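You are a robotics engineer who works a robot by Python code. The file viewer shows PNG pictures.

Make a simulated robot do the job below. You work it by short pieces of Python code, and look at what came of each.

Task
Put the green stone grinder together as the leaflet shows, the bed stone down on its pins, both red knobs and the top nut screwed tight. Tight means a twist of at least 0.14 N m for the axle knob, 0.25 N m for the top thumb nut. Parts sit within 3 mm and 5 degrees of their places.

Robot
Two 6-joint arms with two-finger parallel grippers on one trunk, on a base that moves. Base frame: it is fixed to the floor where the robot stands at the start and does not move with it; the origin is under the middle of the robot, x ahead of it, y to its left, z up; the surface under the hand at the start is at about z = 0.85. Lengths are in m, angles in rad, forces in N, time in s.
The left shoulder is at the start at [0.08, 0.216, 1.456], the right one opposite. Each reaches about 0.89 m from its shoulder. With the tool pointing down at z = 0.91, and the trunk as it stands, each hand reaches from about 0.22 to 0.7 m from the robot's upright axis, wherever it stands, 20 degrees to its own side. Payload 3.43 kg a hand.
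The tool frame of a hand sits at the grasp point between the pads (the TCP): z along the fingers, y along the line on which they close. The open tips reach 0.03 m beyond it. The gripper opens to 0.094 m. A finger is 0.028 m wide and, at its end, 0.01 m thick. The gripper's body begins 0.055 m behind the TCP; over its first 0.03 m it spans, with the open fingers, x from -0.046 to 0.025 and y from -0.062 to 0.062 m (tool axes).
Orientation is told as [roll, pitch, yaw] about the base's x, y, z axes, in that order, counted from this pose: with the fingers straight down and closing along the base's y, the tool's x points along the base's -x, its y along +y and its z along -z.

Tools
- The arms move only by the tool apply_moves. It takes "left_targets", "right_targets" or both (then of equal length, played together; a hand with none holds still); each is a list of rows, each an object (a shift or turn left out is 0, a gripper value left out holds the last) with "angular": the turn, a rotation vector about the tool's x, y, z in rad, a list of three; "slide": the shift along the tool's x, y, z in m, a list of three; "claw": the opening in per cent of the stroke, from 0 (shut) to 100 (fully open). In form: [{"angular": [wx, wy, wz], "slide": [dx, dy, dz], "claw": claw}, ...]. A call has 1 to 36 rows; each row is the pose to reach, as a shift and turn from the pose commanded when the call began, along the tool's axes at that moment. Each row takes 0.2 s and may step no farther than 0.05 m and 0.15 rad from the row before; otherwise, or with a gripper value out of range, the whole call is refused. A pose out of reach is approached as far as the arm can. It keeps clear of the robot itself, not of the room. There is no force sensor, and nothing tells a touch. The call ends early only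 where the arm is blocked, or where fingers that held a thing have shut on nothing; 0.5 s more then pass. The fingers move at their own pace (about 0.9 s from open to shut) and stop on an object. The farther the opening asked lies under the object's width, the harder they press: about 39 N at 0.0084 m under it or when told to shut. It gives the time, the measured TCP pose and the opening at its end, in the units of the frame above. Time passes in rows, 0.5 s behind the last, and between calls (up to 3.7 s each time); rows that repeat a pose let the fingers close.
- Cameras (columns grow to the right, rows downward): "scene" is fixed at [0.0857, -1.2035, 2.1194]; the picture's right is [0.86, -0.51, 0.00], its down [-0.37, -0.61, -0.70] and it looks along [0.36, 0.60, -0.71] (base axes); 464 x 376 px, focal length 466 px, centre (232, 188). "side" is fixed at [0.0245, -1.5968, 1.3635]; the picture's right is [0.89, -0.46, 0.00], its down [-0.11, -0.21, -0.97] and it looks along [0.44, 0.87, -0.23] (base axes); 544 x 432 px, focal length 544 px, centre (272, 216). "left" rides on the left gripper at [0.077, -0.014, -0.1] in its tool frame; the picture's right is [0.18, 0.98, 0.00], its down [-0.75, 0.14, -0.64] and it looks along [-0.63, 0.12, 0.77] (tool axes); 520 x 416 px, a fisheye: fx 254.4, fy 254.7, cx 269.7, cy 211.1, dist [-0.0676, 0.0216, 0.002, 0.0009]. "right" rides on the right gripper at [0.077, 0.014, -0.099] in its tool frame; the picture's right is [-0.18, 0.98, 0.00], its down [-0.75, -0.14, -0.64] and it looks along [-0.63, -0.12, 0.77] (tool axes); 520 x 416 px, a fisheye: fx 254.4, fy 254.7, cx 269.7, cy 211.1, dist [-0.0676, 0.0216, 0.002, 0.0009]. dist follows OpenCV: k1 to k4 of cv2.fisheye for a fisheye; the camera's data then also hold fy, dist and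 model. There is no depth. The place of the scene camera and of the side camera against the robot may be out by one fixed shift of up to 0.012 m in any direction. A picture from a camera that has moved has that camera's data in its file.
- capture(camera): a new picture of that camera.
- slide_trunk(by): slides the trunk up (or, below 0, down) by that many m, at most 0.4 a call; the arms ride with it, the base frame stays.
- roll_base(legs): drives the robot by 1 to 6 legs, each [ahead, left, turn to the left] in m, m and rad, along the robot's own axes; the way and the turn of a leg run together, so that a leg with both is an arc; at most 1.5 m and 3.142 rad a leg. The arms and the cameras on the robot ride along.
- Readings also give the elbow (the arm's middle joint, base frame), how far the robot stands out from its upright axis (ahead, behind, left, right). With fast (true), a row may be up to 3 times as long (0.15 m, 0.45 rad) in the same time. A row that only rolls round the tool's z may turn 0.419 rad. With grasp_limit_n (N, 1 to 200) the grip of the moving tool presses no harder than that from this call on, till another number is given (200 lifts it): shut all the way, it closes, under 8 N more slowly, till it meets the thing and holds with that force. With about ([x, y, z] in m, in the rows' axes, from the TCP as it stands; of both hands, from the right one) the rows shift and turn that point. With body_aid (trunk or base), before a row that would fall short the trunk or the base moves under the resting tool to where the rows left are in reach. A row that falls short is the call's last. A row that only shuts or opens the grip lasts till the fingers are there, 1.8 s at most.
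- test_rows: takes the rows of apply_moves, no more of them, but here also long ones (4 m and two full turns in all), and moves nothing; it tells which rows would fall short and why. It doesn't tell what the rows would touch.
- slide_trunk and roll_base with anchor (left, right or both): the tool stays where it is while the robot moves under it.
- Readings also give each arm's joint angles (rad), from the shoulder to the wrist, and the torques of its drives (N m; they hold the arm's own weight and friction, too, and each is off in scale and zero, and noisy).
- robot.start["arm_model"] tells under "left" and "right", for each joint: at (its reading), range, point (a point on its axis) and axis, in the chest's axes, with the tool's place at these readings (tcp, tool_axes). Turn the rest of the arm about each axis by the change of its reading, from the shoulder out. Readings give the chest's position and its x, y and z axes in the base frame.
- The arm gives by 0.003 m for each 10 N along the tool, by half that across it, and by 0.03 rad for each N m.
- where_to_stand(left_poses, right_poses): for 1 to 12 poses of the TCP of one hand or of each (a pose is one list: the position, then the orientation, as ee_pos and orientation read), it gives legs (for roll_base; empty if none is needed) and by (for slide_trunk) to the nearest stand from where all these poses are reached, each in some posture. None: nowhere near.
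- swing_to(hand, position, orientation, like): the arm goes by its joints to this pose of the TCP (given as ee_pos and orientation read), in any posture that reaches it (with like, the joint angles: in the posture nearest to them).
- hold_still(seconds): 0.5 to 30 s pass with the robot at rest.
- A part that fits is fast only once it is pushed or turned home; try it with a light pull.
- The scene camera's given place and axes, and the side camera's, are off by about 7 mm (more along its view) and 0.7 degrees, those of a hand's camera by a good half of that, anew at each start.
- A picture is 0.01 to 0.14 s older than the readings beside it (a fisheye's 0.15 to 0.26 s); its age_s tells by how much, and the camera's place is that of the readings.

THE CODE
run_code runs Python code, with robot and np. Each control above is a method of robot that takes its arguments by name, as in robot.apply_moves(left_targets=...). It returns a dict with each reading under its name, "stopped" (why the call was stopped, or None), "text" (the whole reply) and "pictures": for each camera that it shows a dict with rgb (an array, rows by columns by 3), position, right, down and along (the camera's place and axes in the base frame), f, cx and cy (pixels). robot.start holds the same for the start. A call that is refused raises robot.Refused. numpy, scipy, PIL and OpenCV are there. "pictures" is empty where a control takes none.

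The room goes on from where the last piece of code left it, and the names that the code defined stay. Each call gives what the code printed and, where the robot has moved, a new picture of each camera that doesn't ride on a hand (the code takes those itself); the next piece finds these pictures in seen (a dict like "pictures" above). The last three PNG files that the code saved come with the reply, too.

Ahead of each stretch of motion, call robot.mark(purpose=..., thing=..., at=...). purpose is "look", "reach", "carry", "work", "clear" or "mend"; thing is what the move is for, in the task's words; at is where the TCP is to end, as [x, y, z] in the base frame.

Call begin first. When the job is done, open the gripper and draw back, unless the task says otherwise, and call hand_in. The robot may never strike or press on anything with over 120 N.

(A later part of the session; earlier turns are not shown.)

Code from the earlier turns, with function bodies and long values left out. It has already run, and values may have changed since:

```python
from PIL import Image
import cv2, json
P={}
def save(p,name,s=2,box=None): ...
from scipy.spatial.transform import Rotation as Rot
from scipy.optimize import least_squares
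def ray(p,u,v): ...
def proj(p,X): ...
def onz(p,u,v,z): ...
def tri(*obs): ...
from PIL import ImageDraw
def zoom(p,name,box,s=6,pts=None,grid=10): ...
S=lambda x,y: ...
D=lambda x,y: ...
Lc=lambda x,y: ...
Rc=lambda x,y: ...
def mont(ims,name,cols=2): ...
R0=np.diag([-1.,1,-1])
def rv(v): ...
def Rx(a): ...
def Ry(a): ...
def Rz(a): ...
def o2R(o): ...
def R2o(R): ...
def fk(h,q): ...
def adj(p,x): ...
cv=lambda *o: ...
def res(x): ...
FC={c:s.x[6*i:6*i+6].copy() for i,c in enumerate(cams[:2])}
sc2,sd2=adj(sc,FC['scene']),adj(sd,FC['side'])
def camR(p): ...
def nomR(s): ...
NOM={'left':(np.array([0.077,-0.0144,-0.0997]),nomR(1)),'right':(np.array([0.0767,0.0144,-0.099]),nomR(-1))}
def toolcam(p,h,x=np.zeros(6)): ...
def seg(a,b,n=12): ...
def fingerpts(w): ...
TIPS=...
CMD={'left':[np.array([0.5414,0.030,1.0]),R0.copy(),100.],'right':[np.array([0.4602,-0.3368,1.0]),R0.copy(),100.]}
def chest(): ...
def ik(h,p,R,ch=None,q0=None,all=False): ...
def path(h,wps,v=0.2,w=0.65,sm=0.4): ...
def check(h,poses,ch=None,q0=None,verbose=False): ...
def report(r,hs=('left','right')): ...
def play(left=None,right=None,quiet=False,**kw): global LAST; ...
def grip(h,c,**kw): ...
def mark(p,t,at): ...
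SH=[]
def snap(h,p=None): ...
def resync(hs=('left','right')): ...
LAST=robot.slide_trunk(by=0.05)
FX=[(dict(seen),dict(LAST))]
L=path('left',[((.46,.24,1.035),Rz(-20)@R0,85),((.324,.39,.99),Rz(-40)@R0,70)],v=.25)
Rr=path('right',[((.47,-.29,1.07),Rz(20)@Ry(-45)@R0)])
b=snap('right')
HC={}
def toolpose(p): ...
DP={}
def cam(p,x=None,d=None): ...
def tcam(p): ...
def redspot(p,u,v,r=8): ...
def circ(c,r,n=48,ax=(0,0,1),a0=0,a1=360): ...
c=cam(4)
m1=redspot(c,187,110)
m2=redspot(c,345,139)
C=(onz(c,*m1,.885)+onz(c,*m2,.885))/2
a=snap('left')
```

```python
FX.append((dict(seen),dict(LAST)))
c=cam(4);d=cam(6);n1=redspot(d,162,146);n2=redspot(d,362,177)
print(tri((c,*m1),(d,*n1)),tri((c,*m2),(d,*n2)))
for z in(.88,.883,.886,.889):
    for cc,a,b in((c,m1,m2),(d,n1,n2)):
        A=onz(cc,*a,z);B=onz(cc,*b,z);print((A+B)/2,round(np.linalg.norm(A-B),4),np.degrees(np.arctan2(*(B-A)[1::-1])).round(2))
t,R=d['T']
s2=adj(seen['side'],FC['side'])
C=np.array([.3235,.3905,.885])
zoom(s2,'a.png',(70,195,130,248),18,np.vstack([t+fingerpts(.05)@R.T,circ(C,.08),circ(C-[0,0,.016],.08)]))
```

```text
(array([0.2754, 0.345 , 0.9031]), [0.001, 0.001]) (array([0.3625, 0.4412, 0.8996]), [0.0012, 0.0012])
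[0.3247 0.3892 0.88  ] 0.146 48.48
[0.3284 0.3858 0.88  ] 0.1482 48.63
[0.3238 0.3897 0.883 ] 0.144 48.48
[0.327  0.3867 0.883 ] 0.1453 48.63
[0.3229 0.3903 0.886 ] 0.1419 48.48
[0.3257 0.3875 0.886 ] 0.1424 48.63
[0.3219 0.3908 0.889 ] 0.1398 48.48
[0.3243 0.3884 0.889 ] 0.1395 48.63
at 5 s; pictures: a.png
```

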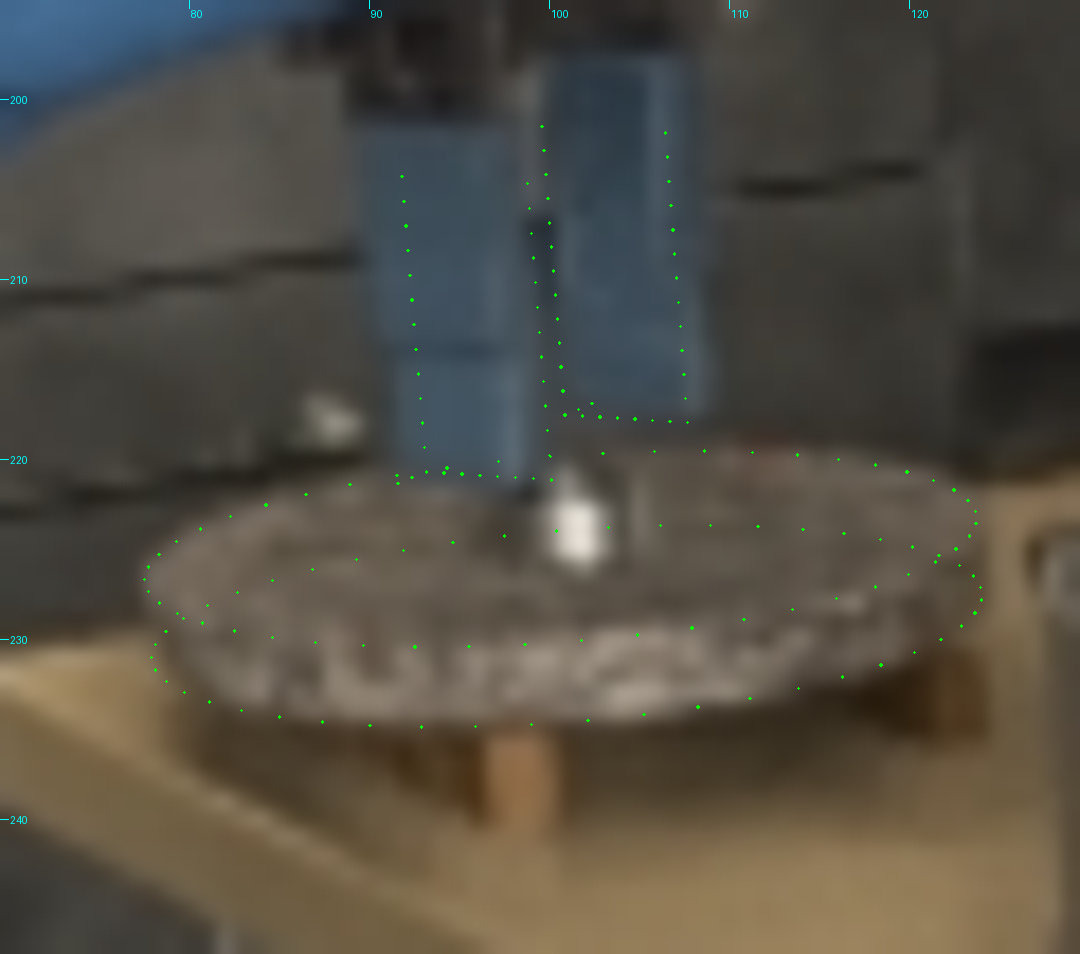

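```python
a=snap('left');print(redspot(a,162,146),n1,a['position'],SH[6]['position'],a['age_s'],SH[6]['age_s'],SH[4]['age_s'])
def rays(p,uv):
    uv=np.asarray(uv,float).reshape(-1,2)
    x=(uv[:,0]-p['cx'])/p['f']; y=(uv[:,1]-p['cy'])/p.get('fy',p['f'])
    if p.get('model')=='fisheye':
        td=np.hypot(x,y); k=p['dist']; t=td.copy()
        for i in range(8): t=t-(t*(1+k[0]*t**2+k[1]*t**4+k[2]*t**6+k[3]*t**8)-td)/(1+3*k[0]*t**2+5*k[1]*t**4+7*k[2]*t**6+9*k[3]*t**8)
        s=np.sin(t)/np.maximum(td,1e-9); d=np.c_[x*s,y*s,np.cos(t)]
    else: d=np.c_[x,y,np.ones_like(x)]
    d=d@camR(p).T;return d/np.linalg.norm(d,axis=1,keepdims=True)
def ortho(p,c,half=.1,res=.0005,e1=(0,-1,0),e2=(-1,0,0)):
    hx,hy=(half,half) if np.isscalar(half) else half
    gx=np.arange(-hx,hx+1e-9,res);gy=np.arange(-hy,hy+1e-9,res);U,V=np.meshgrid(gx,gy)
    X=np.array(c)+U[...,None]*np.array(e1)+V[...,None]*np.array(e2)
    uv=proj(p,X).astype(np.float32)
    return cv2.remap(np.asarray(p['rgb']).astype(np.uint8),uv[...,0],uv[...,1],cv2.INTER_CUBIC)
I=lambda a:Image.fromarray(a)
mont([I(ortho(cam(k),(.3235,.39,.886),.12,.0004)) for k in(4,6)]+[I(np.clip(ortho(cam(k),(.2,.45,0),1.2,.004)*2.,0,255).astype(np.uint8)) for k in(4,6)],'a.png')
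```

```text
snap 7 left cam-implied tcp - read [-1.7  0.1  0.8] - cmd [-0.3  1.2  1.6] [ 0.0002  0.0011 -0.001 ]
(np.float64(161.52788798133022), np.float64(146.15939323220536)) (np.float64(161.52622754491017), np.float64(146.16239520958084)) [0.2558 0.4314 1.0354] [0.2558 0.4314 1.0354] 0.208 0.208 0.231
at 5 s; pictures: a.png
```

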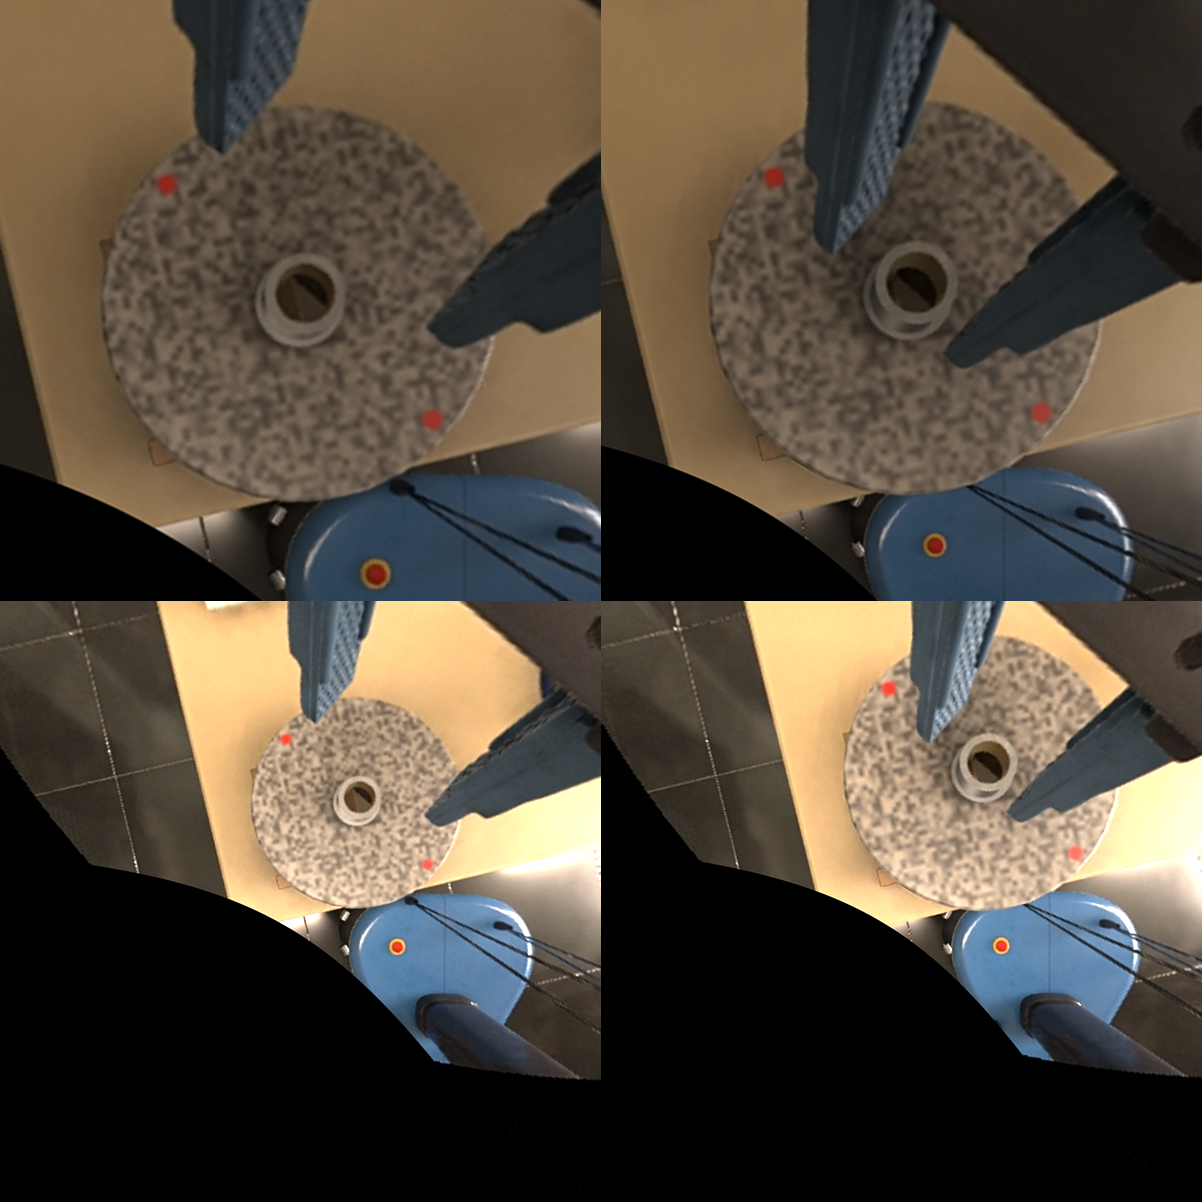

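```python
def settle(t=.5):
    global LAST
    LAST=robot.hold_still(seconds=t);return LAST
report(settle())
a=snap('left');b=snap('right');print(redspot(a,162,146),n1,redspot(a,362,177),n2,a['age_s'])
print(redspot(b,98,57,14),redspot(SH[5],98,57,14))
d=cam(a)
for z in(.883,.886,.889):
    A=onz(d,*redspot(a,162,146),z);B=onz(d,*redspot(a,362,177),z);print((A+B)/2,round(np.linalg.norm(A-B),4),np.degrees(np.arctan2(*(B-A)[1::-1])).round(2))
print(d['T'][0])
```

```text
left pos [0.3245 0.391  0.9349] err mm [1.3 1.  0.9] rot err [0.    0.    0.001] open 0.0501 
   q [0.623, -0.155, 0.0, 1.838, 0.0, -1.682, -1.346] tau [0.12, 6.46, -0.69, 9.27, -0.32, -0.17, -0.19]
right pos [ 0.4687 -0.2899  1.0695] err mm [-1.3  0.1 -0.5] rot err [-0.     0.001 -0.007] open 0.094 
   q [0.454, -0.183, 0.0, 2.101, 0.545, -1.346, -0.761] tau [1.37, 5.9, -1.11, 5.4, 0.66, 0.42, 0.11]
t 5.8 chest [0.0006, 0.0006, 1.5046] base [-0.0003, -0.0038, 0.001]
snap 8 left cam-implied tcp - read [-1.8  0.1  0.9] - cmd [-0.5  1.1  1.8] [ 0.0002  0.0011 -0.0011]
snap 9 right cam-implied tcp - read [ 1.3 -1.   0. ] - cmd [ 0.  -0.9 -0.5] [-0.0002 -0.0015  0.0011]
(np.float64(161.79352030947774), np.float64(145.68762088974856)) (np.float64(161.52622754491017), np.float64(146.16239520958084)) (np.float64(361.5047876258286), np.float64(175.94279400932973)) (np.float64(361.7383886255924), np.float64(176.53151658767771)) 0.215
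(np.float64(96.94367422704333), np.float64(58.85608213933523)) (np.float64(96.83385437019669), np.float64(58.613455776996226))
[0.3266 0.3867 0.883 ] 0.1449 48.65
[0.3252 0.3876 0.886 ] 0.142 48.65
[0.3239 0.3885 0.889 ] 0.1391 48.65
[0.3236 0.3911 0.9354]
at 6 s; pictures: scene, side
```

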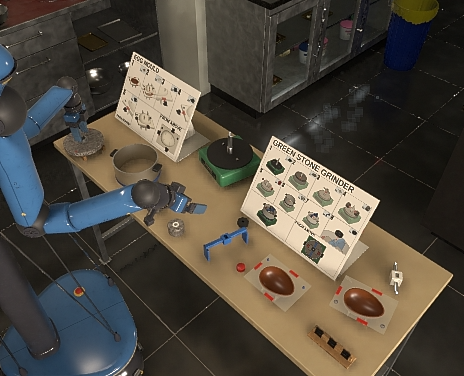

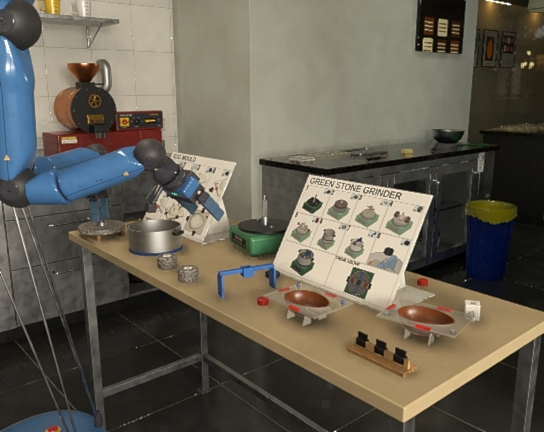

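```python
mark('reach','bed stone',(.3247,.387,.916))
play(left=path('left',[((.3247,.387,.9162),Rz(-41.4)@R0,48)],v=.05,sm=.6))
grip('left',0)
a=snap('left');save(a,'a.png',2.2)
d=cam(a);k1=redspot(a,152,162,10);k2=redspot(a,368,193,10)
for z in(.883,.886,.889):
    A=onz(d,*k1,z);B=onz(d,*k2,z);print((A+B)/2,round(np.linalg.norm(A-B),4),np.degrees(np.arctan2(*(B-A)[1::-1])).round(2))
```

```text
left pos [0.3245 0.3861 0.9163] err mm [-0.2 -0.9  0.1] rot err [ 0.001  0.001 -0.   ] open 0.047 
   q [0.611, -0.159, 0.0, 1.782, 0.0, -1.623, -1.335] tau [-0.01, 6.45, -0.77, 9.34, -0.34, -0.04, -0.17]
t 7.2 chest [0.0006, 0.0006, 1.5046] base [-0.0003, -0.0038, 0.001]
left pos [0.325  0.3863 0.916 ] err mm [ 0.3 -0.7 -0.2] rot err [ 0.001  0.001 -0.   ] open 0.0306 
   q [0.611, -0.157, 0.0, 1.78, 0.0, -1.623, -1.333] tau [0.45, 7.85, -0.83, 9.96, -0.26, 0.03, -0.25]
t 8.7 chest [0.0006, 0.0006, 1.5045] base [-0.0003, -0.0038, 0.001]
snap 10 left cam-implied tcp - read [0.5 0.9 0.1] - cmd [ 0.8  0.2 -0.1] [-0.0005 -0.0022  0.0014]
[0.3274 0.3858 0.883 ] 0.1449 48.79
[0.3259 0.3868 0.886 ] 0.1416 48.79
[0.3243 0.3877 0.889 ] 0.1383 48.79
at 9 s; pictures: scene, side, a.png
```

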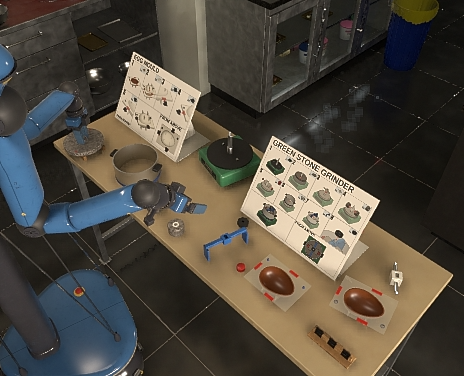

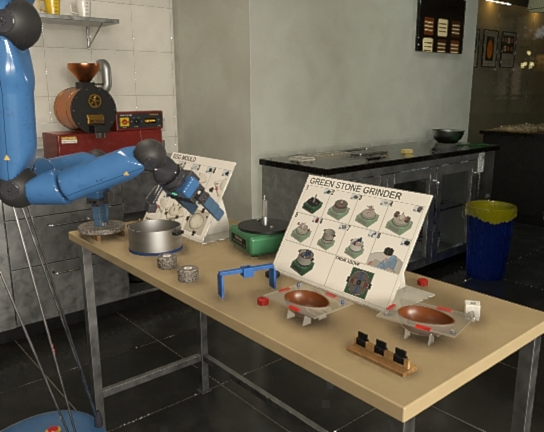

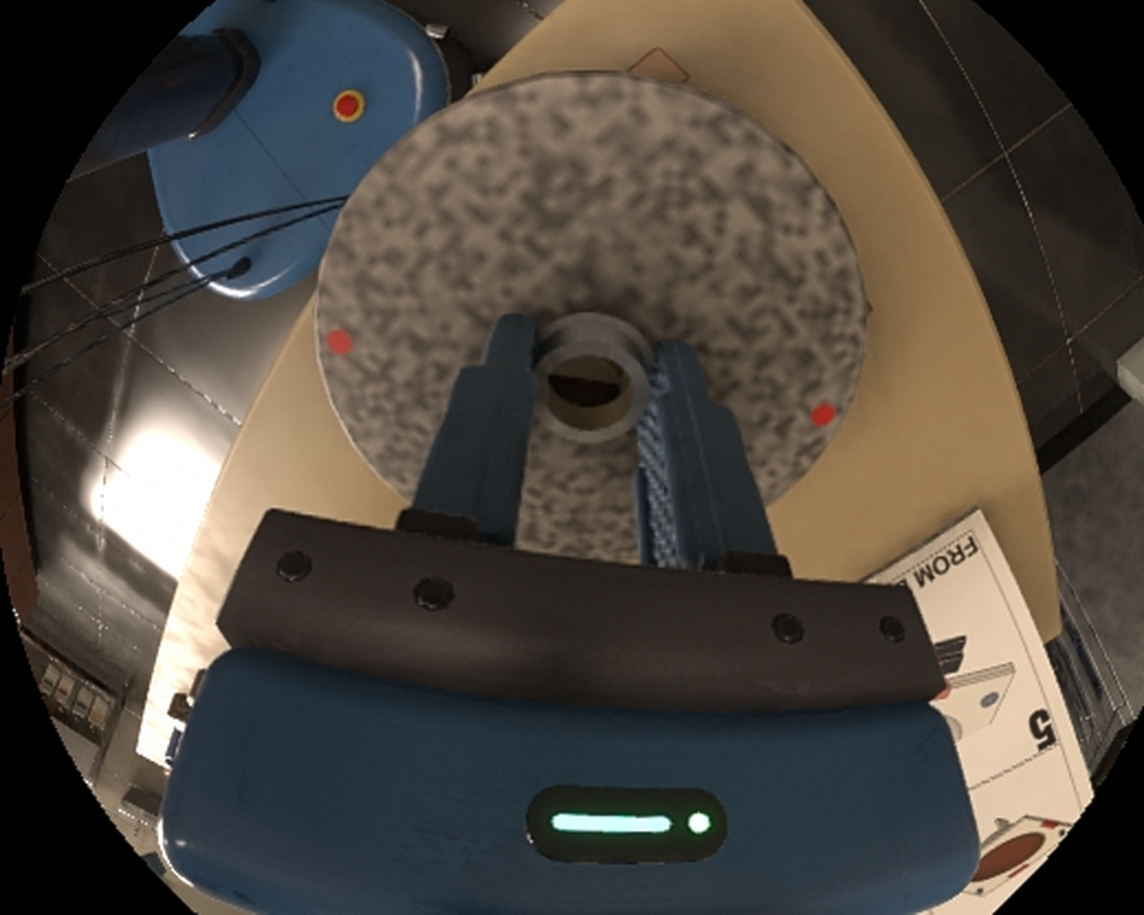

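```python
def plane(p,a,b):
    o,d1=ray(p,*a);o,d2=ray(p,*b);n=np.cross(d1,d2);n/=np.linalg.norm(n);return n,n@o
for A,B in((plane(sd2,(98,415),(0,122)),plane(sc2,(110,279),(53,213))),(plane(sd2,(74,431),(0,152)),plane(sc2,(117,335),(0,179)))):
    print([np.linalg.solve(np.array([A[0],B[0],[0,0,1]]),[A[1],B[1],z]) for z in(.3,.78,.85)])
mark('carry','bed stone',(.78,-.025,.975))
L=path('left',[((.3247,.387,.95),None,0,.06),((.335,.37,1.0),None,0,.15),((.44,.18,1.03),Rz(-20)@R0),((.47,.02,1.045),R0)],v=.2,sm=.6)
print(check('left',L),len(L))
play(left=L);settle()
a=snap('left');save(a,'a.png',2.2);print(redspot(a,152,158,10),k1,redspot(a,372,190,10),k2)
```

```text
[array([0.2236, 0.1124, 0.3   ]), array([0.1305, 0.0442, 0.78  ]), array([0.1169, 0.0342, 0.85  ])]
[array([ 0.1422, -0.1133,  0.3   ]), array([ 0.0808, -0.139 ,  0.78  ]), array([ 0.0718, -0.1428,  0.85  ])]
(np.float64(0.029), np.float64(0.19), array([-0.4663,  0.2586,  0.    ,  1.7014, -0.0002, -1.9599,  0.4662])) 18
left pos [0.469  0.02   1.0461] err mm [-1.   0.   1.1] rot err [ 0.002  0.003 -0.004] open 0.0306 
   q [-0.466, 0.255, 0.0, 1.709, -0.002, -1.965, 0.464] tau [-0.12, 18.13, -0.75, 11.86, -0.35, -0.12, -0.15]
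t 13.2 chest [0.002, -0.0009, 1.5058] base [-0.0003, -0.0038, 0.001]
snap 11 left cam-implied tcp - read [-0.8  0.4 -1.4] - cmd [-1.9  0.5 -0.3] [-0.0007 -0.0022  0.0014]
(np.float64(153.74377387318563), np.float64(155.11856378915203)) (np.float64(153.84493161705552), np.float64(155.494368463395)) (np.float64(373.56506350197793), np.float64(188.28461378305227)) (np.float64(373.56418918918916), np.float64(188.2071479374111))
at 14 s; pictures: scene, side, a.png
```

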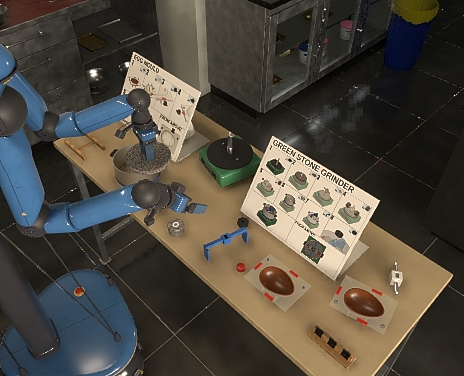

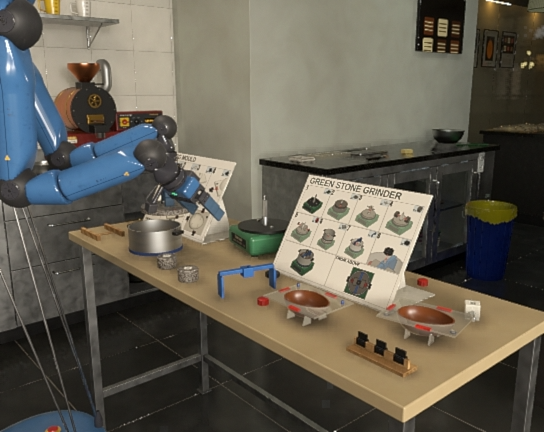

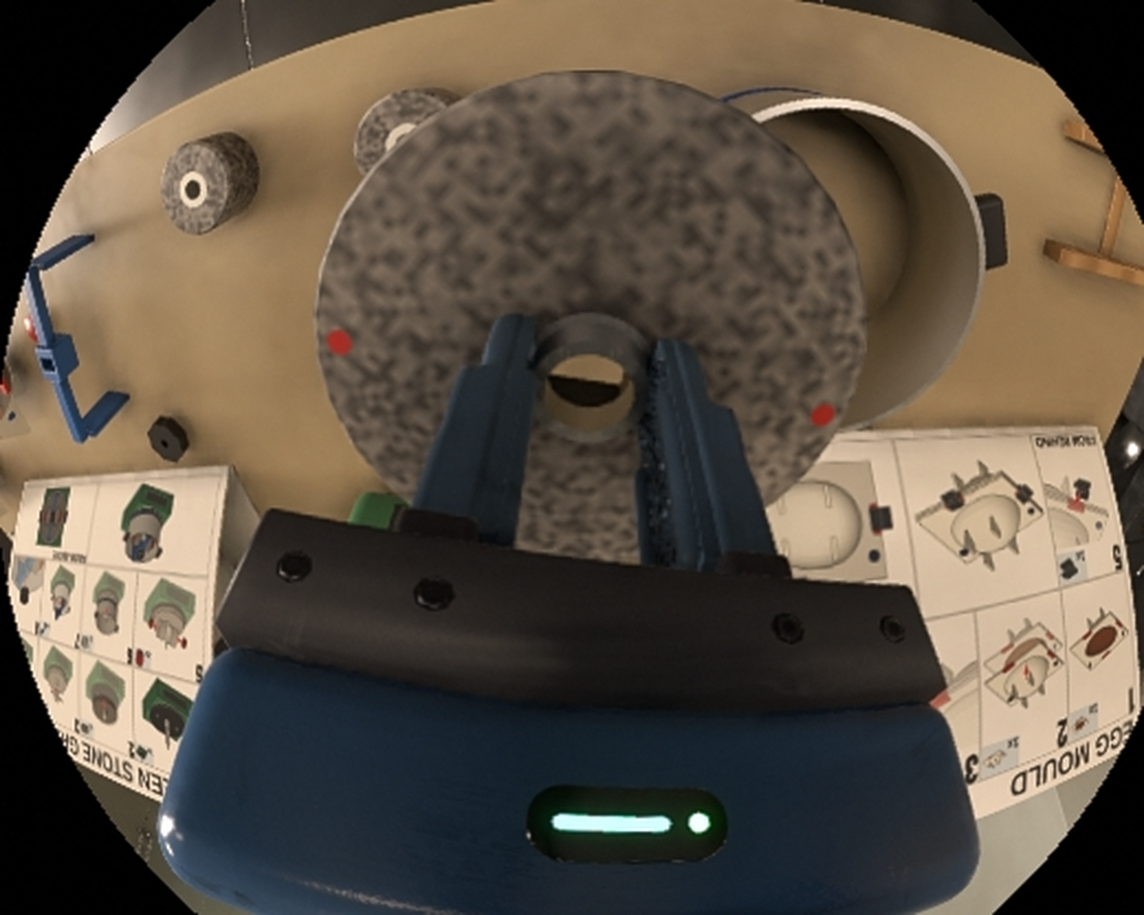

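```python
FX.append((dict(seen),dict(LAST)))
def roll(legs,**kw):
    global LAST
    old=LAST;off={h:(CMD[h][0]-np.array(old[h+'_ee_pos'])) for h in CMD}
    cp0,cR0=chest()
    LAST=robot.roll_base(legs=legs,**kw)
    if LAST.get('stopped'): print(LAST['text'])
    cp1,cR1=chest();dy=LAST['robot x, y, heading'][2]-old['robot x, y, heading'][2];Rd=rv([0,0,dy])
    if not kw:
        for h in CMD:
            CMD[h][0]=cp1+Rd@(CMD[h][0]-cp0);CMD[h][1]=Rd@CMD[h][1]
    report(LAST)
roll([[0.185,-0.04,0]])
a=snap('left');b=snap('right');save(a,'a.png',2);save(b,'b.png',2.2)
```

```text
left pos [ 0.6522 -0.0178  1.0468] err mm [-1.  -1.1  1.8] rot err [ 0.002  0.    -0.001] open 0.0306 
   q [-0.468, 0.255, 0.0, 1.709, -0.002, -1.965, 0.464] tau [0.47, 18.19, -0.49, 11.85, -0.32, -0.07, -0.21]
right pos [ 0.6538 -0.3275  1.0708] err mm [ 0.  -0.8  0.8] rot err [-0.     0.001 -0.003] open 0.094 
   q [0.454, -0.183, 0.0, 2.101, 0.545, -1.346, -0.761] tau [1.25, 5.78, -0.68, 6.1, 0.65, 0.62, 0.14]
t 16.1 chest [0.1852, -0.0385, 1.5058] base [0.1827, -0.0402, 0.003]
snap 12 left cam-implied tcp - read [-0.5  0.1 -0.3] - cmd [-1.5 -1.1  1.5] [-0.0001  0.0004 -0.0012]
snap 13 right cam-implied tcp - read [ 1.3 -1.4 -0.1] - cmd [ 1.4 -2.2  0.7] [-0.0023 -0.0024 -0.0006]
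at 16 s; pictures: scene, side, a.png, b.png
```

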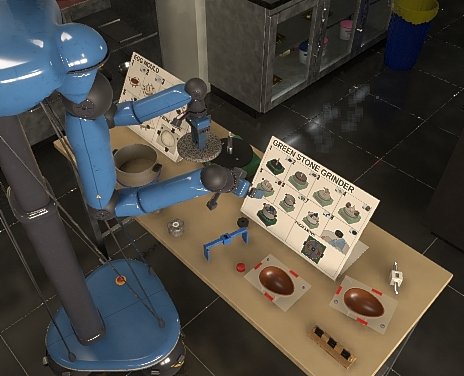

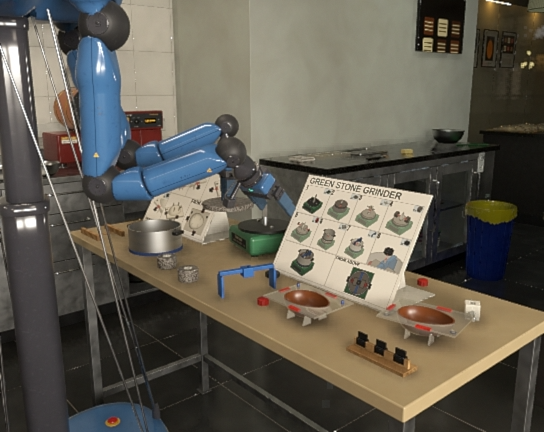

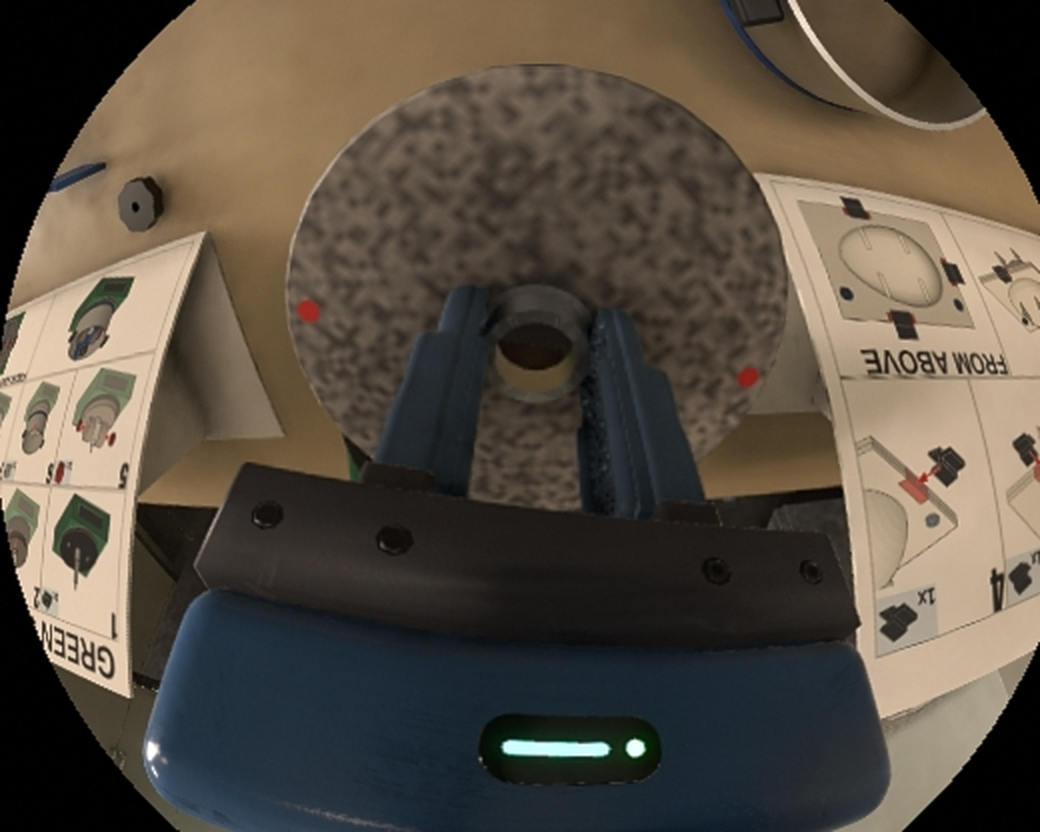

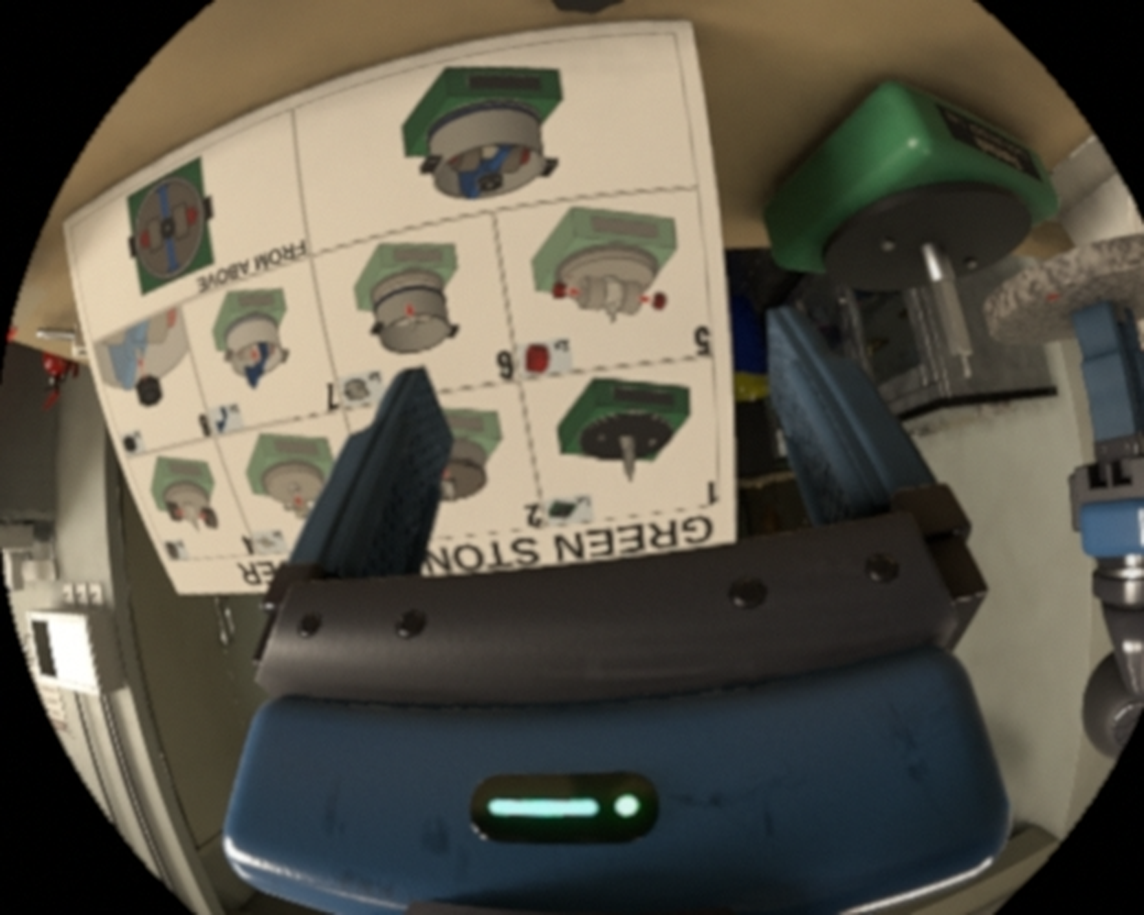

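```python
FX.append((dict(seen),dict(LAST)))
u=lambda k,x,y,s=2.2:(cam(k),(x+.5)/s-.5,(y+.5)/s-.5)
BL=tri(u(13,691,22),u(9,555,199),u(12,207,232,2),u(2,186,354,2));TL=tri(u(13,736,542),u(9,603,545),u(12,131,697,2),u(2,152,717,2))
BR=tri(u(13,64,222),u(9,143,317),u(11,25,481));TR=tri(u(13,177,594),u(9,228,577),(sc2,379.3,200))
print(BL,TL,BR,TR)
eBR=tri(u(0,643,348,2),u(2,631,310,2),u(9,958,197));eTR=tri(u(9,947,487),(sc2,200,91.7),(sd2,235.7,162.5));eBL=tri(u(2,1022,328,2),u(8,959,489),u(11,1102,427))
print(eBR,eTR,eBL)
def frame(o,a,b):
    e1=(a-o)/np.linalg.norm(a-o);e2=b-o-e1*((b-o)@e1);h=np.linalg.norm(e2);e2/=h;w=np.linalg.norm(a-o)
    return dict(c=o+e1*w/2+e2*h/2,half=(w/2+.01,h/2+.01),e1=e1,e2=-e2)
PL={'g':frame(BL[0],BR[0],TL[0]),'e':frame(eBL[0],eBR[0],eTR[0])}
print(PL)
I(ortho(cam(13),res=.00035,**PL['g'])).save('a.png')
mont([I(ortho(c,res=.0008,**PL['g'])) for c in(cam(9),cam(11),cam(12),cam(2),sc2,sd2)],'b.png')
mont([I(ortho(c,res=.0008,**PL['e'])) for c in(cam(9),cam(11),cam(12),cam(2),cam(8),adj(FX[2][0]['scene'],FC['scene']))],'c.png')
```

```text
(array([ 0.6922, -0.2442,  0.8516]), [0.0022, 0.0024, 0.0017, 0.0025]) (array([ 0.8332, -0.2091,  1.1105]), [0.0018, 0.0015, 0.0021, 0.0024]) (array([ 0.7931, -0.6515,  0.8513]), [0.0048, 0.0014, 0.0058]) (array([ 0.942 , -0.6196,  1.1143]), [0.0029, 0.0031, 0.0002])
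(array([0.6054, 0.104 , 0.8517]), [0.0008, 0.0009, 0.0011]) (array([0.7554, 0.1515, 1.109 ]), [0.0018, 0.0013, 0.0029]) (array([0.501 , 0.5111, 0.8577]), [0.0041, 0.0009, 0.0047])
{'g': {'c': array([ 0.8132, -0.4305,  0.9809]), 'half': (np.float64(0.2198267139085029), np.float64(0.1584597975008677)), 'e1': array([ 0.2406, -0.9706, -0.0008]), 'e2': array([-0.4752, -0.1171, -0.872 ])}, 'e': {'c': array([0.6297, 0.3253, 0.9833]), 'half': (np.float64(0.22019803899012172), np.float64(0.1606366231175272)), 'e1': array([ 0.2484, -0.9686, -0.0143]), 'e2': array([-0.5082, -0.1177, -0.8532])}}
at 16 s; pictures: a.png, b.png, c.png
```

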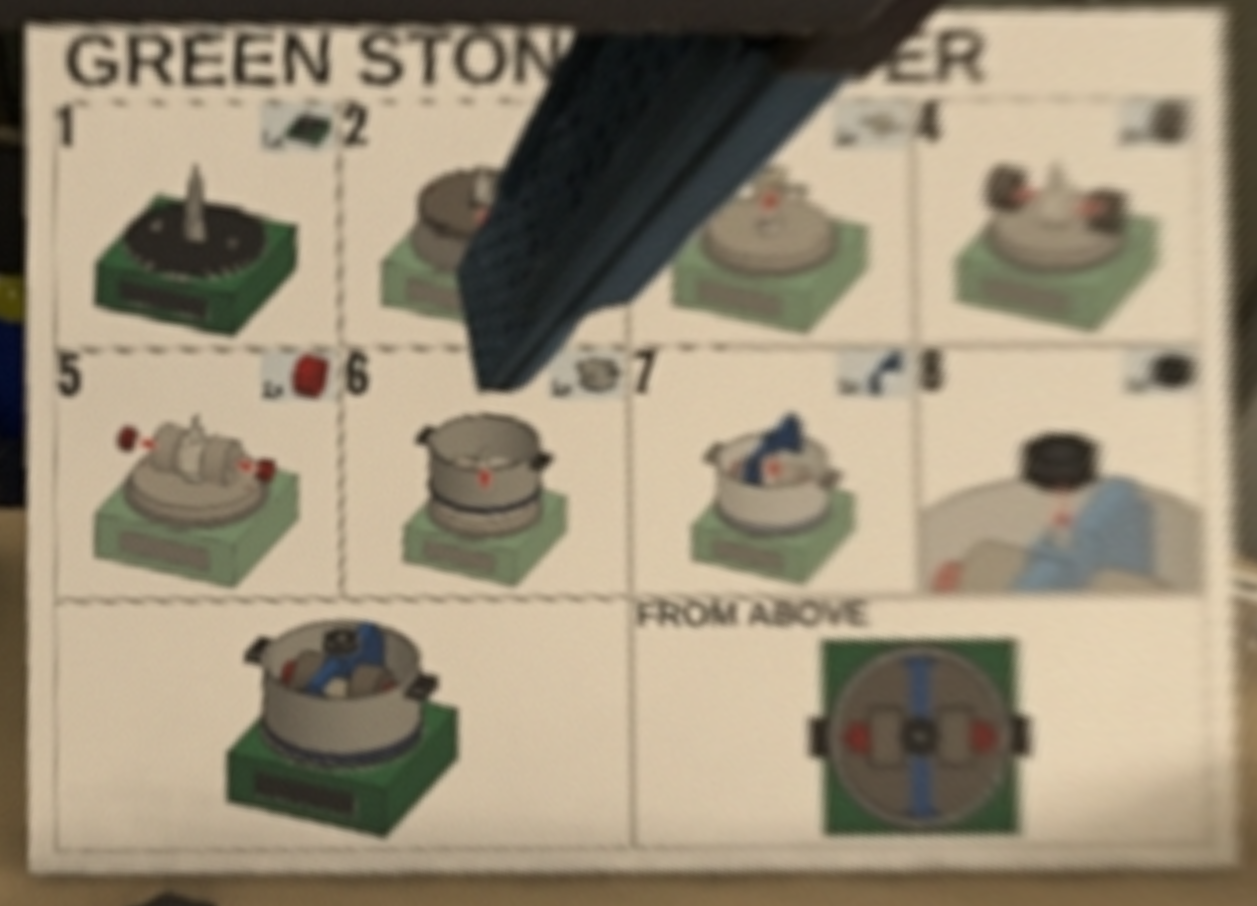

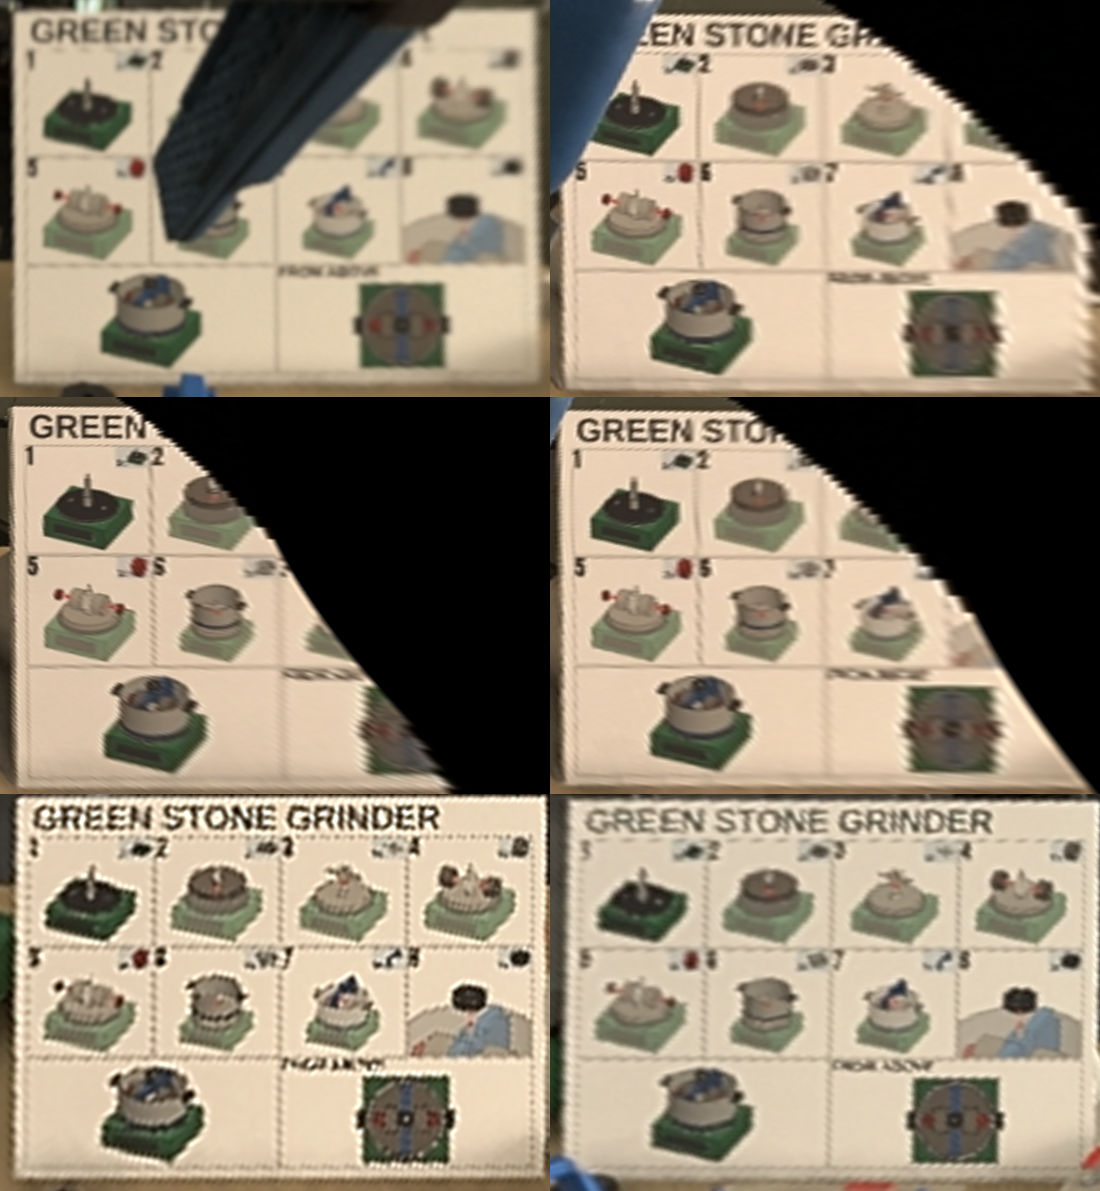

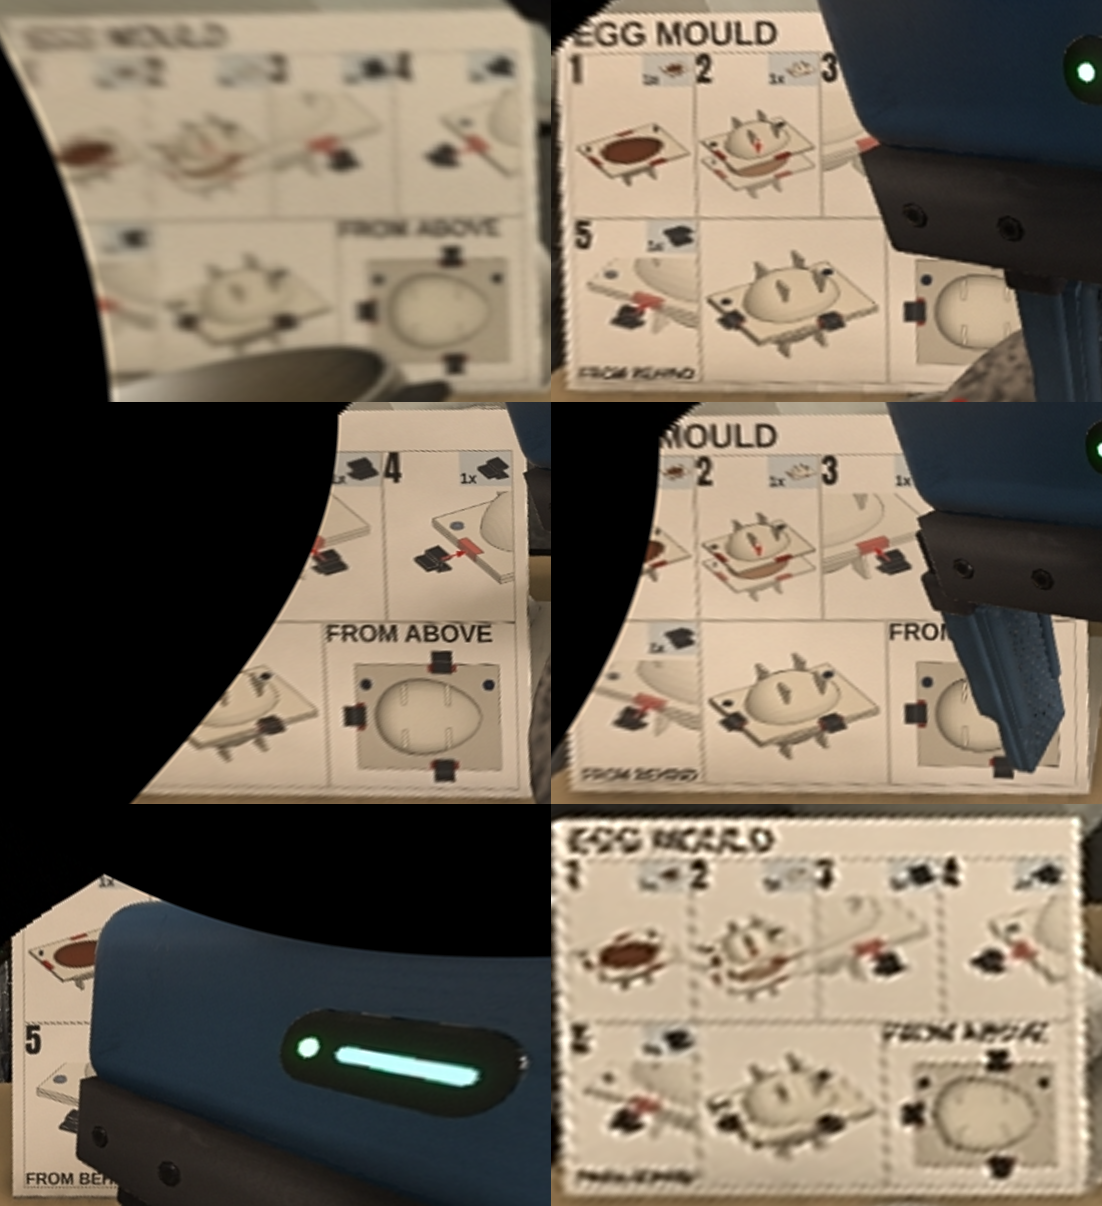

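```python
import time
from scipy.sparse import lil_matrix
settle();snap('left');snap('right')
FIXP={'scene':FX[1][0]['scene'],'side':P['side']}
def view(k): return adj(FIXP[k],FC[k]) if isinstance(k,str) else cam(k)
PL['e']['e1']=np.array([0.245,-0.9695,0]);PL['e']['e2']=np.array([-0.4848,-0.1225,-0.866])
RES=.0008
def gray(a,s=2.5): return cv2.GaussianBlur(cv2.cvtColor(a,cv2.COLOR_RGB2GRAY).astype(np.float32),(0,0),s)
def o2w(pl,x,y): return pl['c']+(x*RES-pl['half'][0])*pl['e1']+(y*RES-pl['half'][1])*pl['e2']
def match(T,G,x,y,r,sr=12):
    if min(x,y)-r-sr<-40 : return None
    Gp=cv2.copyMakeBorder(G,40,40,40,40,cv2.BORDER_REPLICATE)
    W=Gp[y+40-r-sr:y+41+r+sr,x+40-r-sr:x+41+r+sr];m=cv2.matchTemplate(W,T,cv2.TM_CCOEFF_NORMED)
    j,i=np.unravel_index(m.argmax(),m.shape)
    if not(0<i<2*sr and 0<j<2*sr): return None
    g=np.array([m[j,i+1]-m[j,i-1],m[j+1,i]-m[j-1,i]])/2;xy=(m[j+1,i+1]+m[j-1,i-1]-m[j+1,i-1]-m[j-1,i+1])/4
    H=np.array([[m[j,i+1]+m[j,i-1]-2*m[j,i],xy],[xy,m[j+1,i]+m[j-1,i]-2*m[j,i]]])
    if np.linalg.det(H)<1e-9: return None
    d=-np.linalg.solve(H,g);return x+i-sr+d[0],y+j-sr+d[1],m[j,i]
FEAT=[];OBS={};PR=20
VIEWS=['scene','side',0,2,8,10,11,14,9,15]
for n,pl in PL.items():
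    Gs={k:gray(ortho(view(k),res=RES,**pl)) for k in VIEWS};G=Gs['scene']
    mask=np.zeros(G.shape,np.uint8);mask[38:-38,38:-38]=255
    for x,y in cv2.goodFeaturesToTrack(G,60,.03,26,mask=mask,blockSize=21).reshape(-1,2).astype(int):
        T=G[y-PR:y+PR+1,x-PR:x+PR+1];ms={k:match(T,Gs[k],x,y,PR) for k in VIEWS};ms={k:m for k,m in ms.items() if m and m[2]>.85}
        hand=[k for k in ms if not isinstance(k,str)]
        if not hand: continue
        def area(k):
            q=proj(view(k),np.array([o2w(pl,x,y),o2w(pl,x+1,y),o2w(pl,x,y+1)]));return np.linalg.svd(q[1:]-q[0])[1][1]*(ms[k][2]>.9 and 1 or .3)
        kb=max(hand,key=area);T=cv2.getRectSubPix(Gs[kb],(2*PR+1,2*PR+1),(float(ms[kb][0]),float(ms[kb][1])))
        FEAT.append(dict(pl=n,xy=(x,y),T=T,X=o2w(pl,x,y)))
def addview(k,thr=.93):
    c=view(k);Gs={n:gray(ortho(c,res=RES,**pl)) for n,pl in PL.items()};o=[]
    for i,f in enumerate(FEAT):
        m=match(f['T'],Gs[f['pl']],*f['xy'],PR)
        if m and m[2]>thr:
            uv=proj(c,o2w(PL[f['pl']],m[0],m[1]))
            if isinstance(k,str) or np.hypot(uv[0]-c['cx'],uv[1]-c['cy'])<258: o.append((i,*uv))
    OBS[k]=np.array(o).reshape(-1,3);return len(o)
print(len(FEAT),{k:addview(k) for k in VIEWS})
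MAN={'m1':[(8,*redspot(SH[8],162,146)),(10,*k1)],'m2':[(8,*redspot(SH[8],362,177)),(10,*k2)]}
def crops(X,ks,r=14,s=10,name='a.png',cols=4,pts=None):
    ims=[]
    for k in ks:
        c=view(k) if not isinstance(k,dict) else k;q=proj(c,X);im=zoom(c,None,(int(q[0])-r,int(q[1])-r,int(q[0])+r,int(q[1])+r),s,pts=np.array([X]) if pts is None else pts,grid=5 if r<25 else 10);ImageDraw.Draw(im).text((im.width-40,im.height-14),str(k if not isinstance(k,dict) else ''),fill=(255,255,0));ims.append(im)
    if name: mont(ims,name,cols)
    return ims
mont(crops((.4545,-.2101,.8826),[1,3,2,11],name=None)+crops((.433,-.0786,.8826),[1,3,2,9],name=None)+crops((.665,-.307,.865),[0,2,11,14],name=None)+crops((.665,-.307,.865),[9,'scene'],name=None)+crops((.4545,-.2101,.8826),['scene','side'],name=None),'a.png',4)
mont(crops((.78,-.025,.975),[15],r=50,s=8,name=None)+crops((.78,-.025,.975),[1],r=50,s=8,name=None),'b.png')
```

```text
snap 14 left cam-implied tcp - read [-1.5  0.2  0.3] - cmd [ 0.7 -1.3  1. ] [-0.0011 -0.0015 -0.0014]
snap 15 right cam-implied tcp - read [ 0.9  0.8 -0.2] - cmd [ 3.5 -1.3 -0.3] [-0.0017 -0.0003 -0.0017]
118 {'scene': 112, 'side': 68, 0: 44, 2: 68, 8: 4, 10: 3, 11: 82, 14: 44, 9: 78, 15: 50}
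at 17 s; pictures: scene, side, a.png, b.png
```

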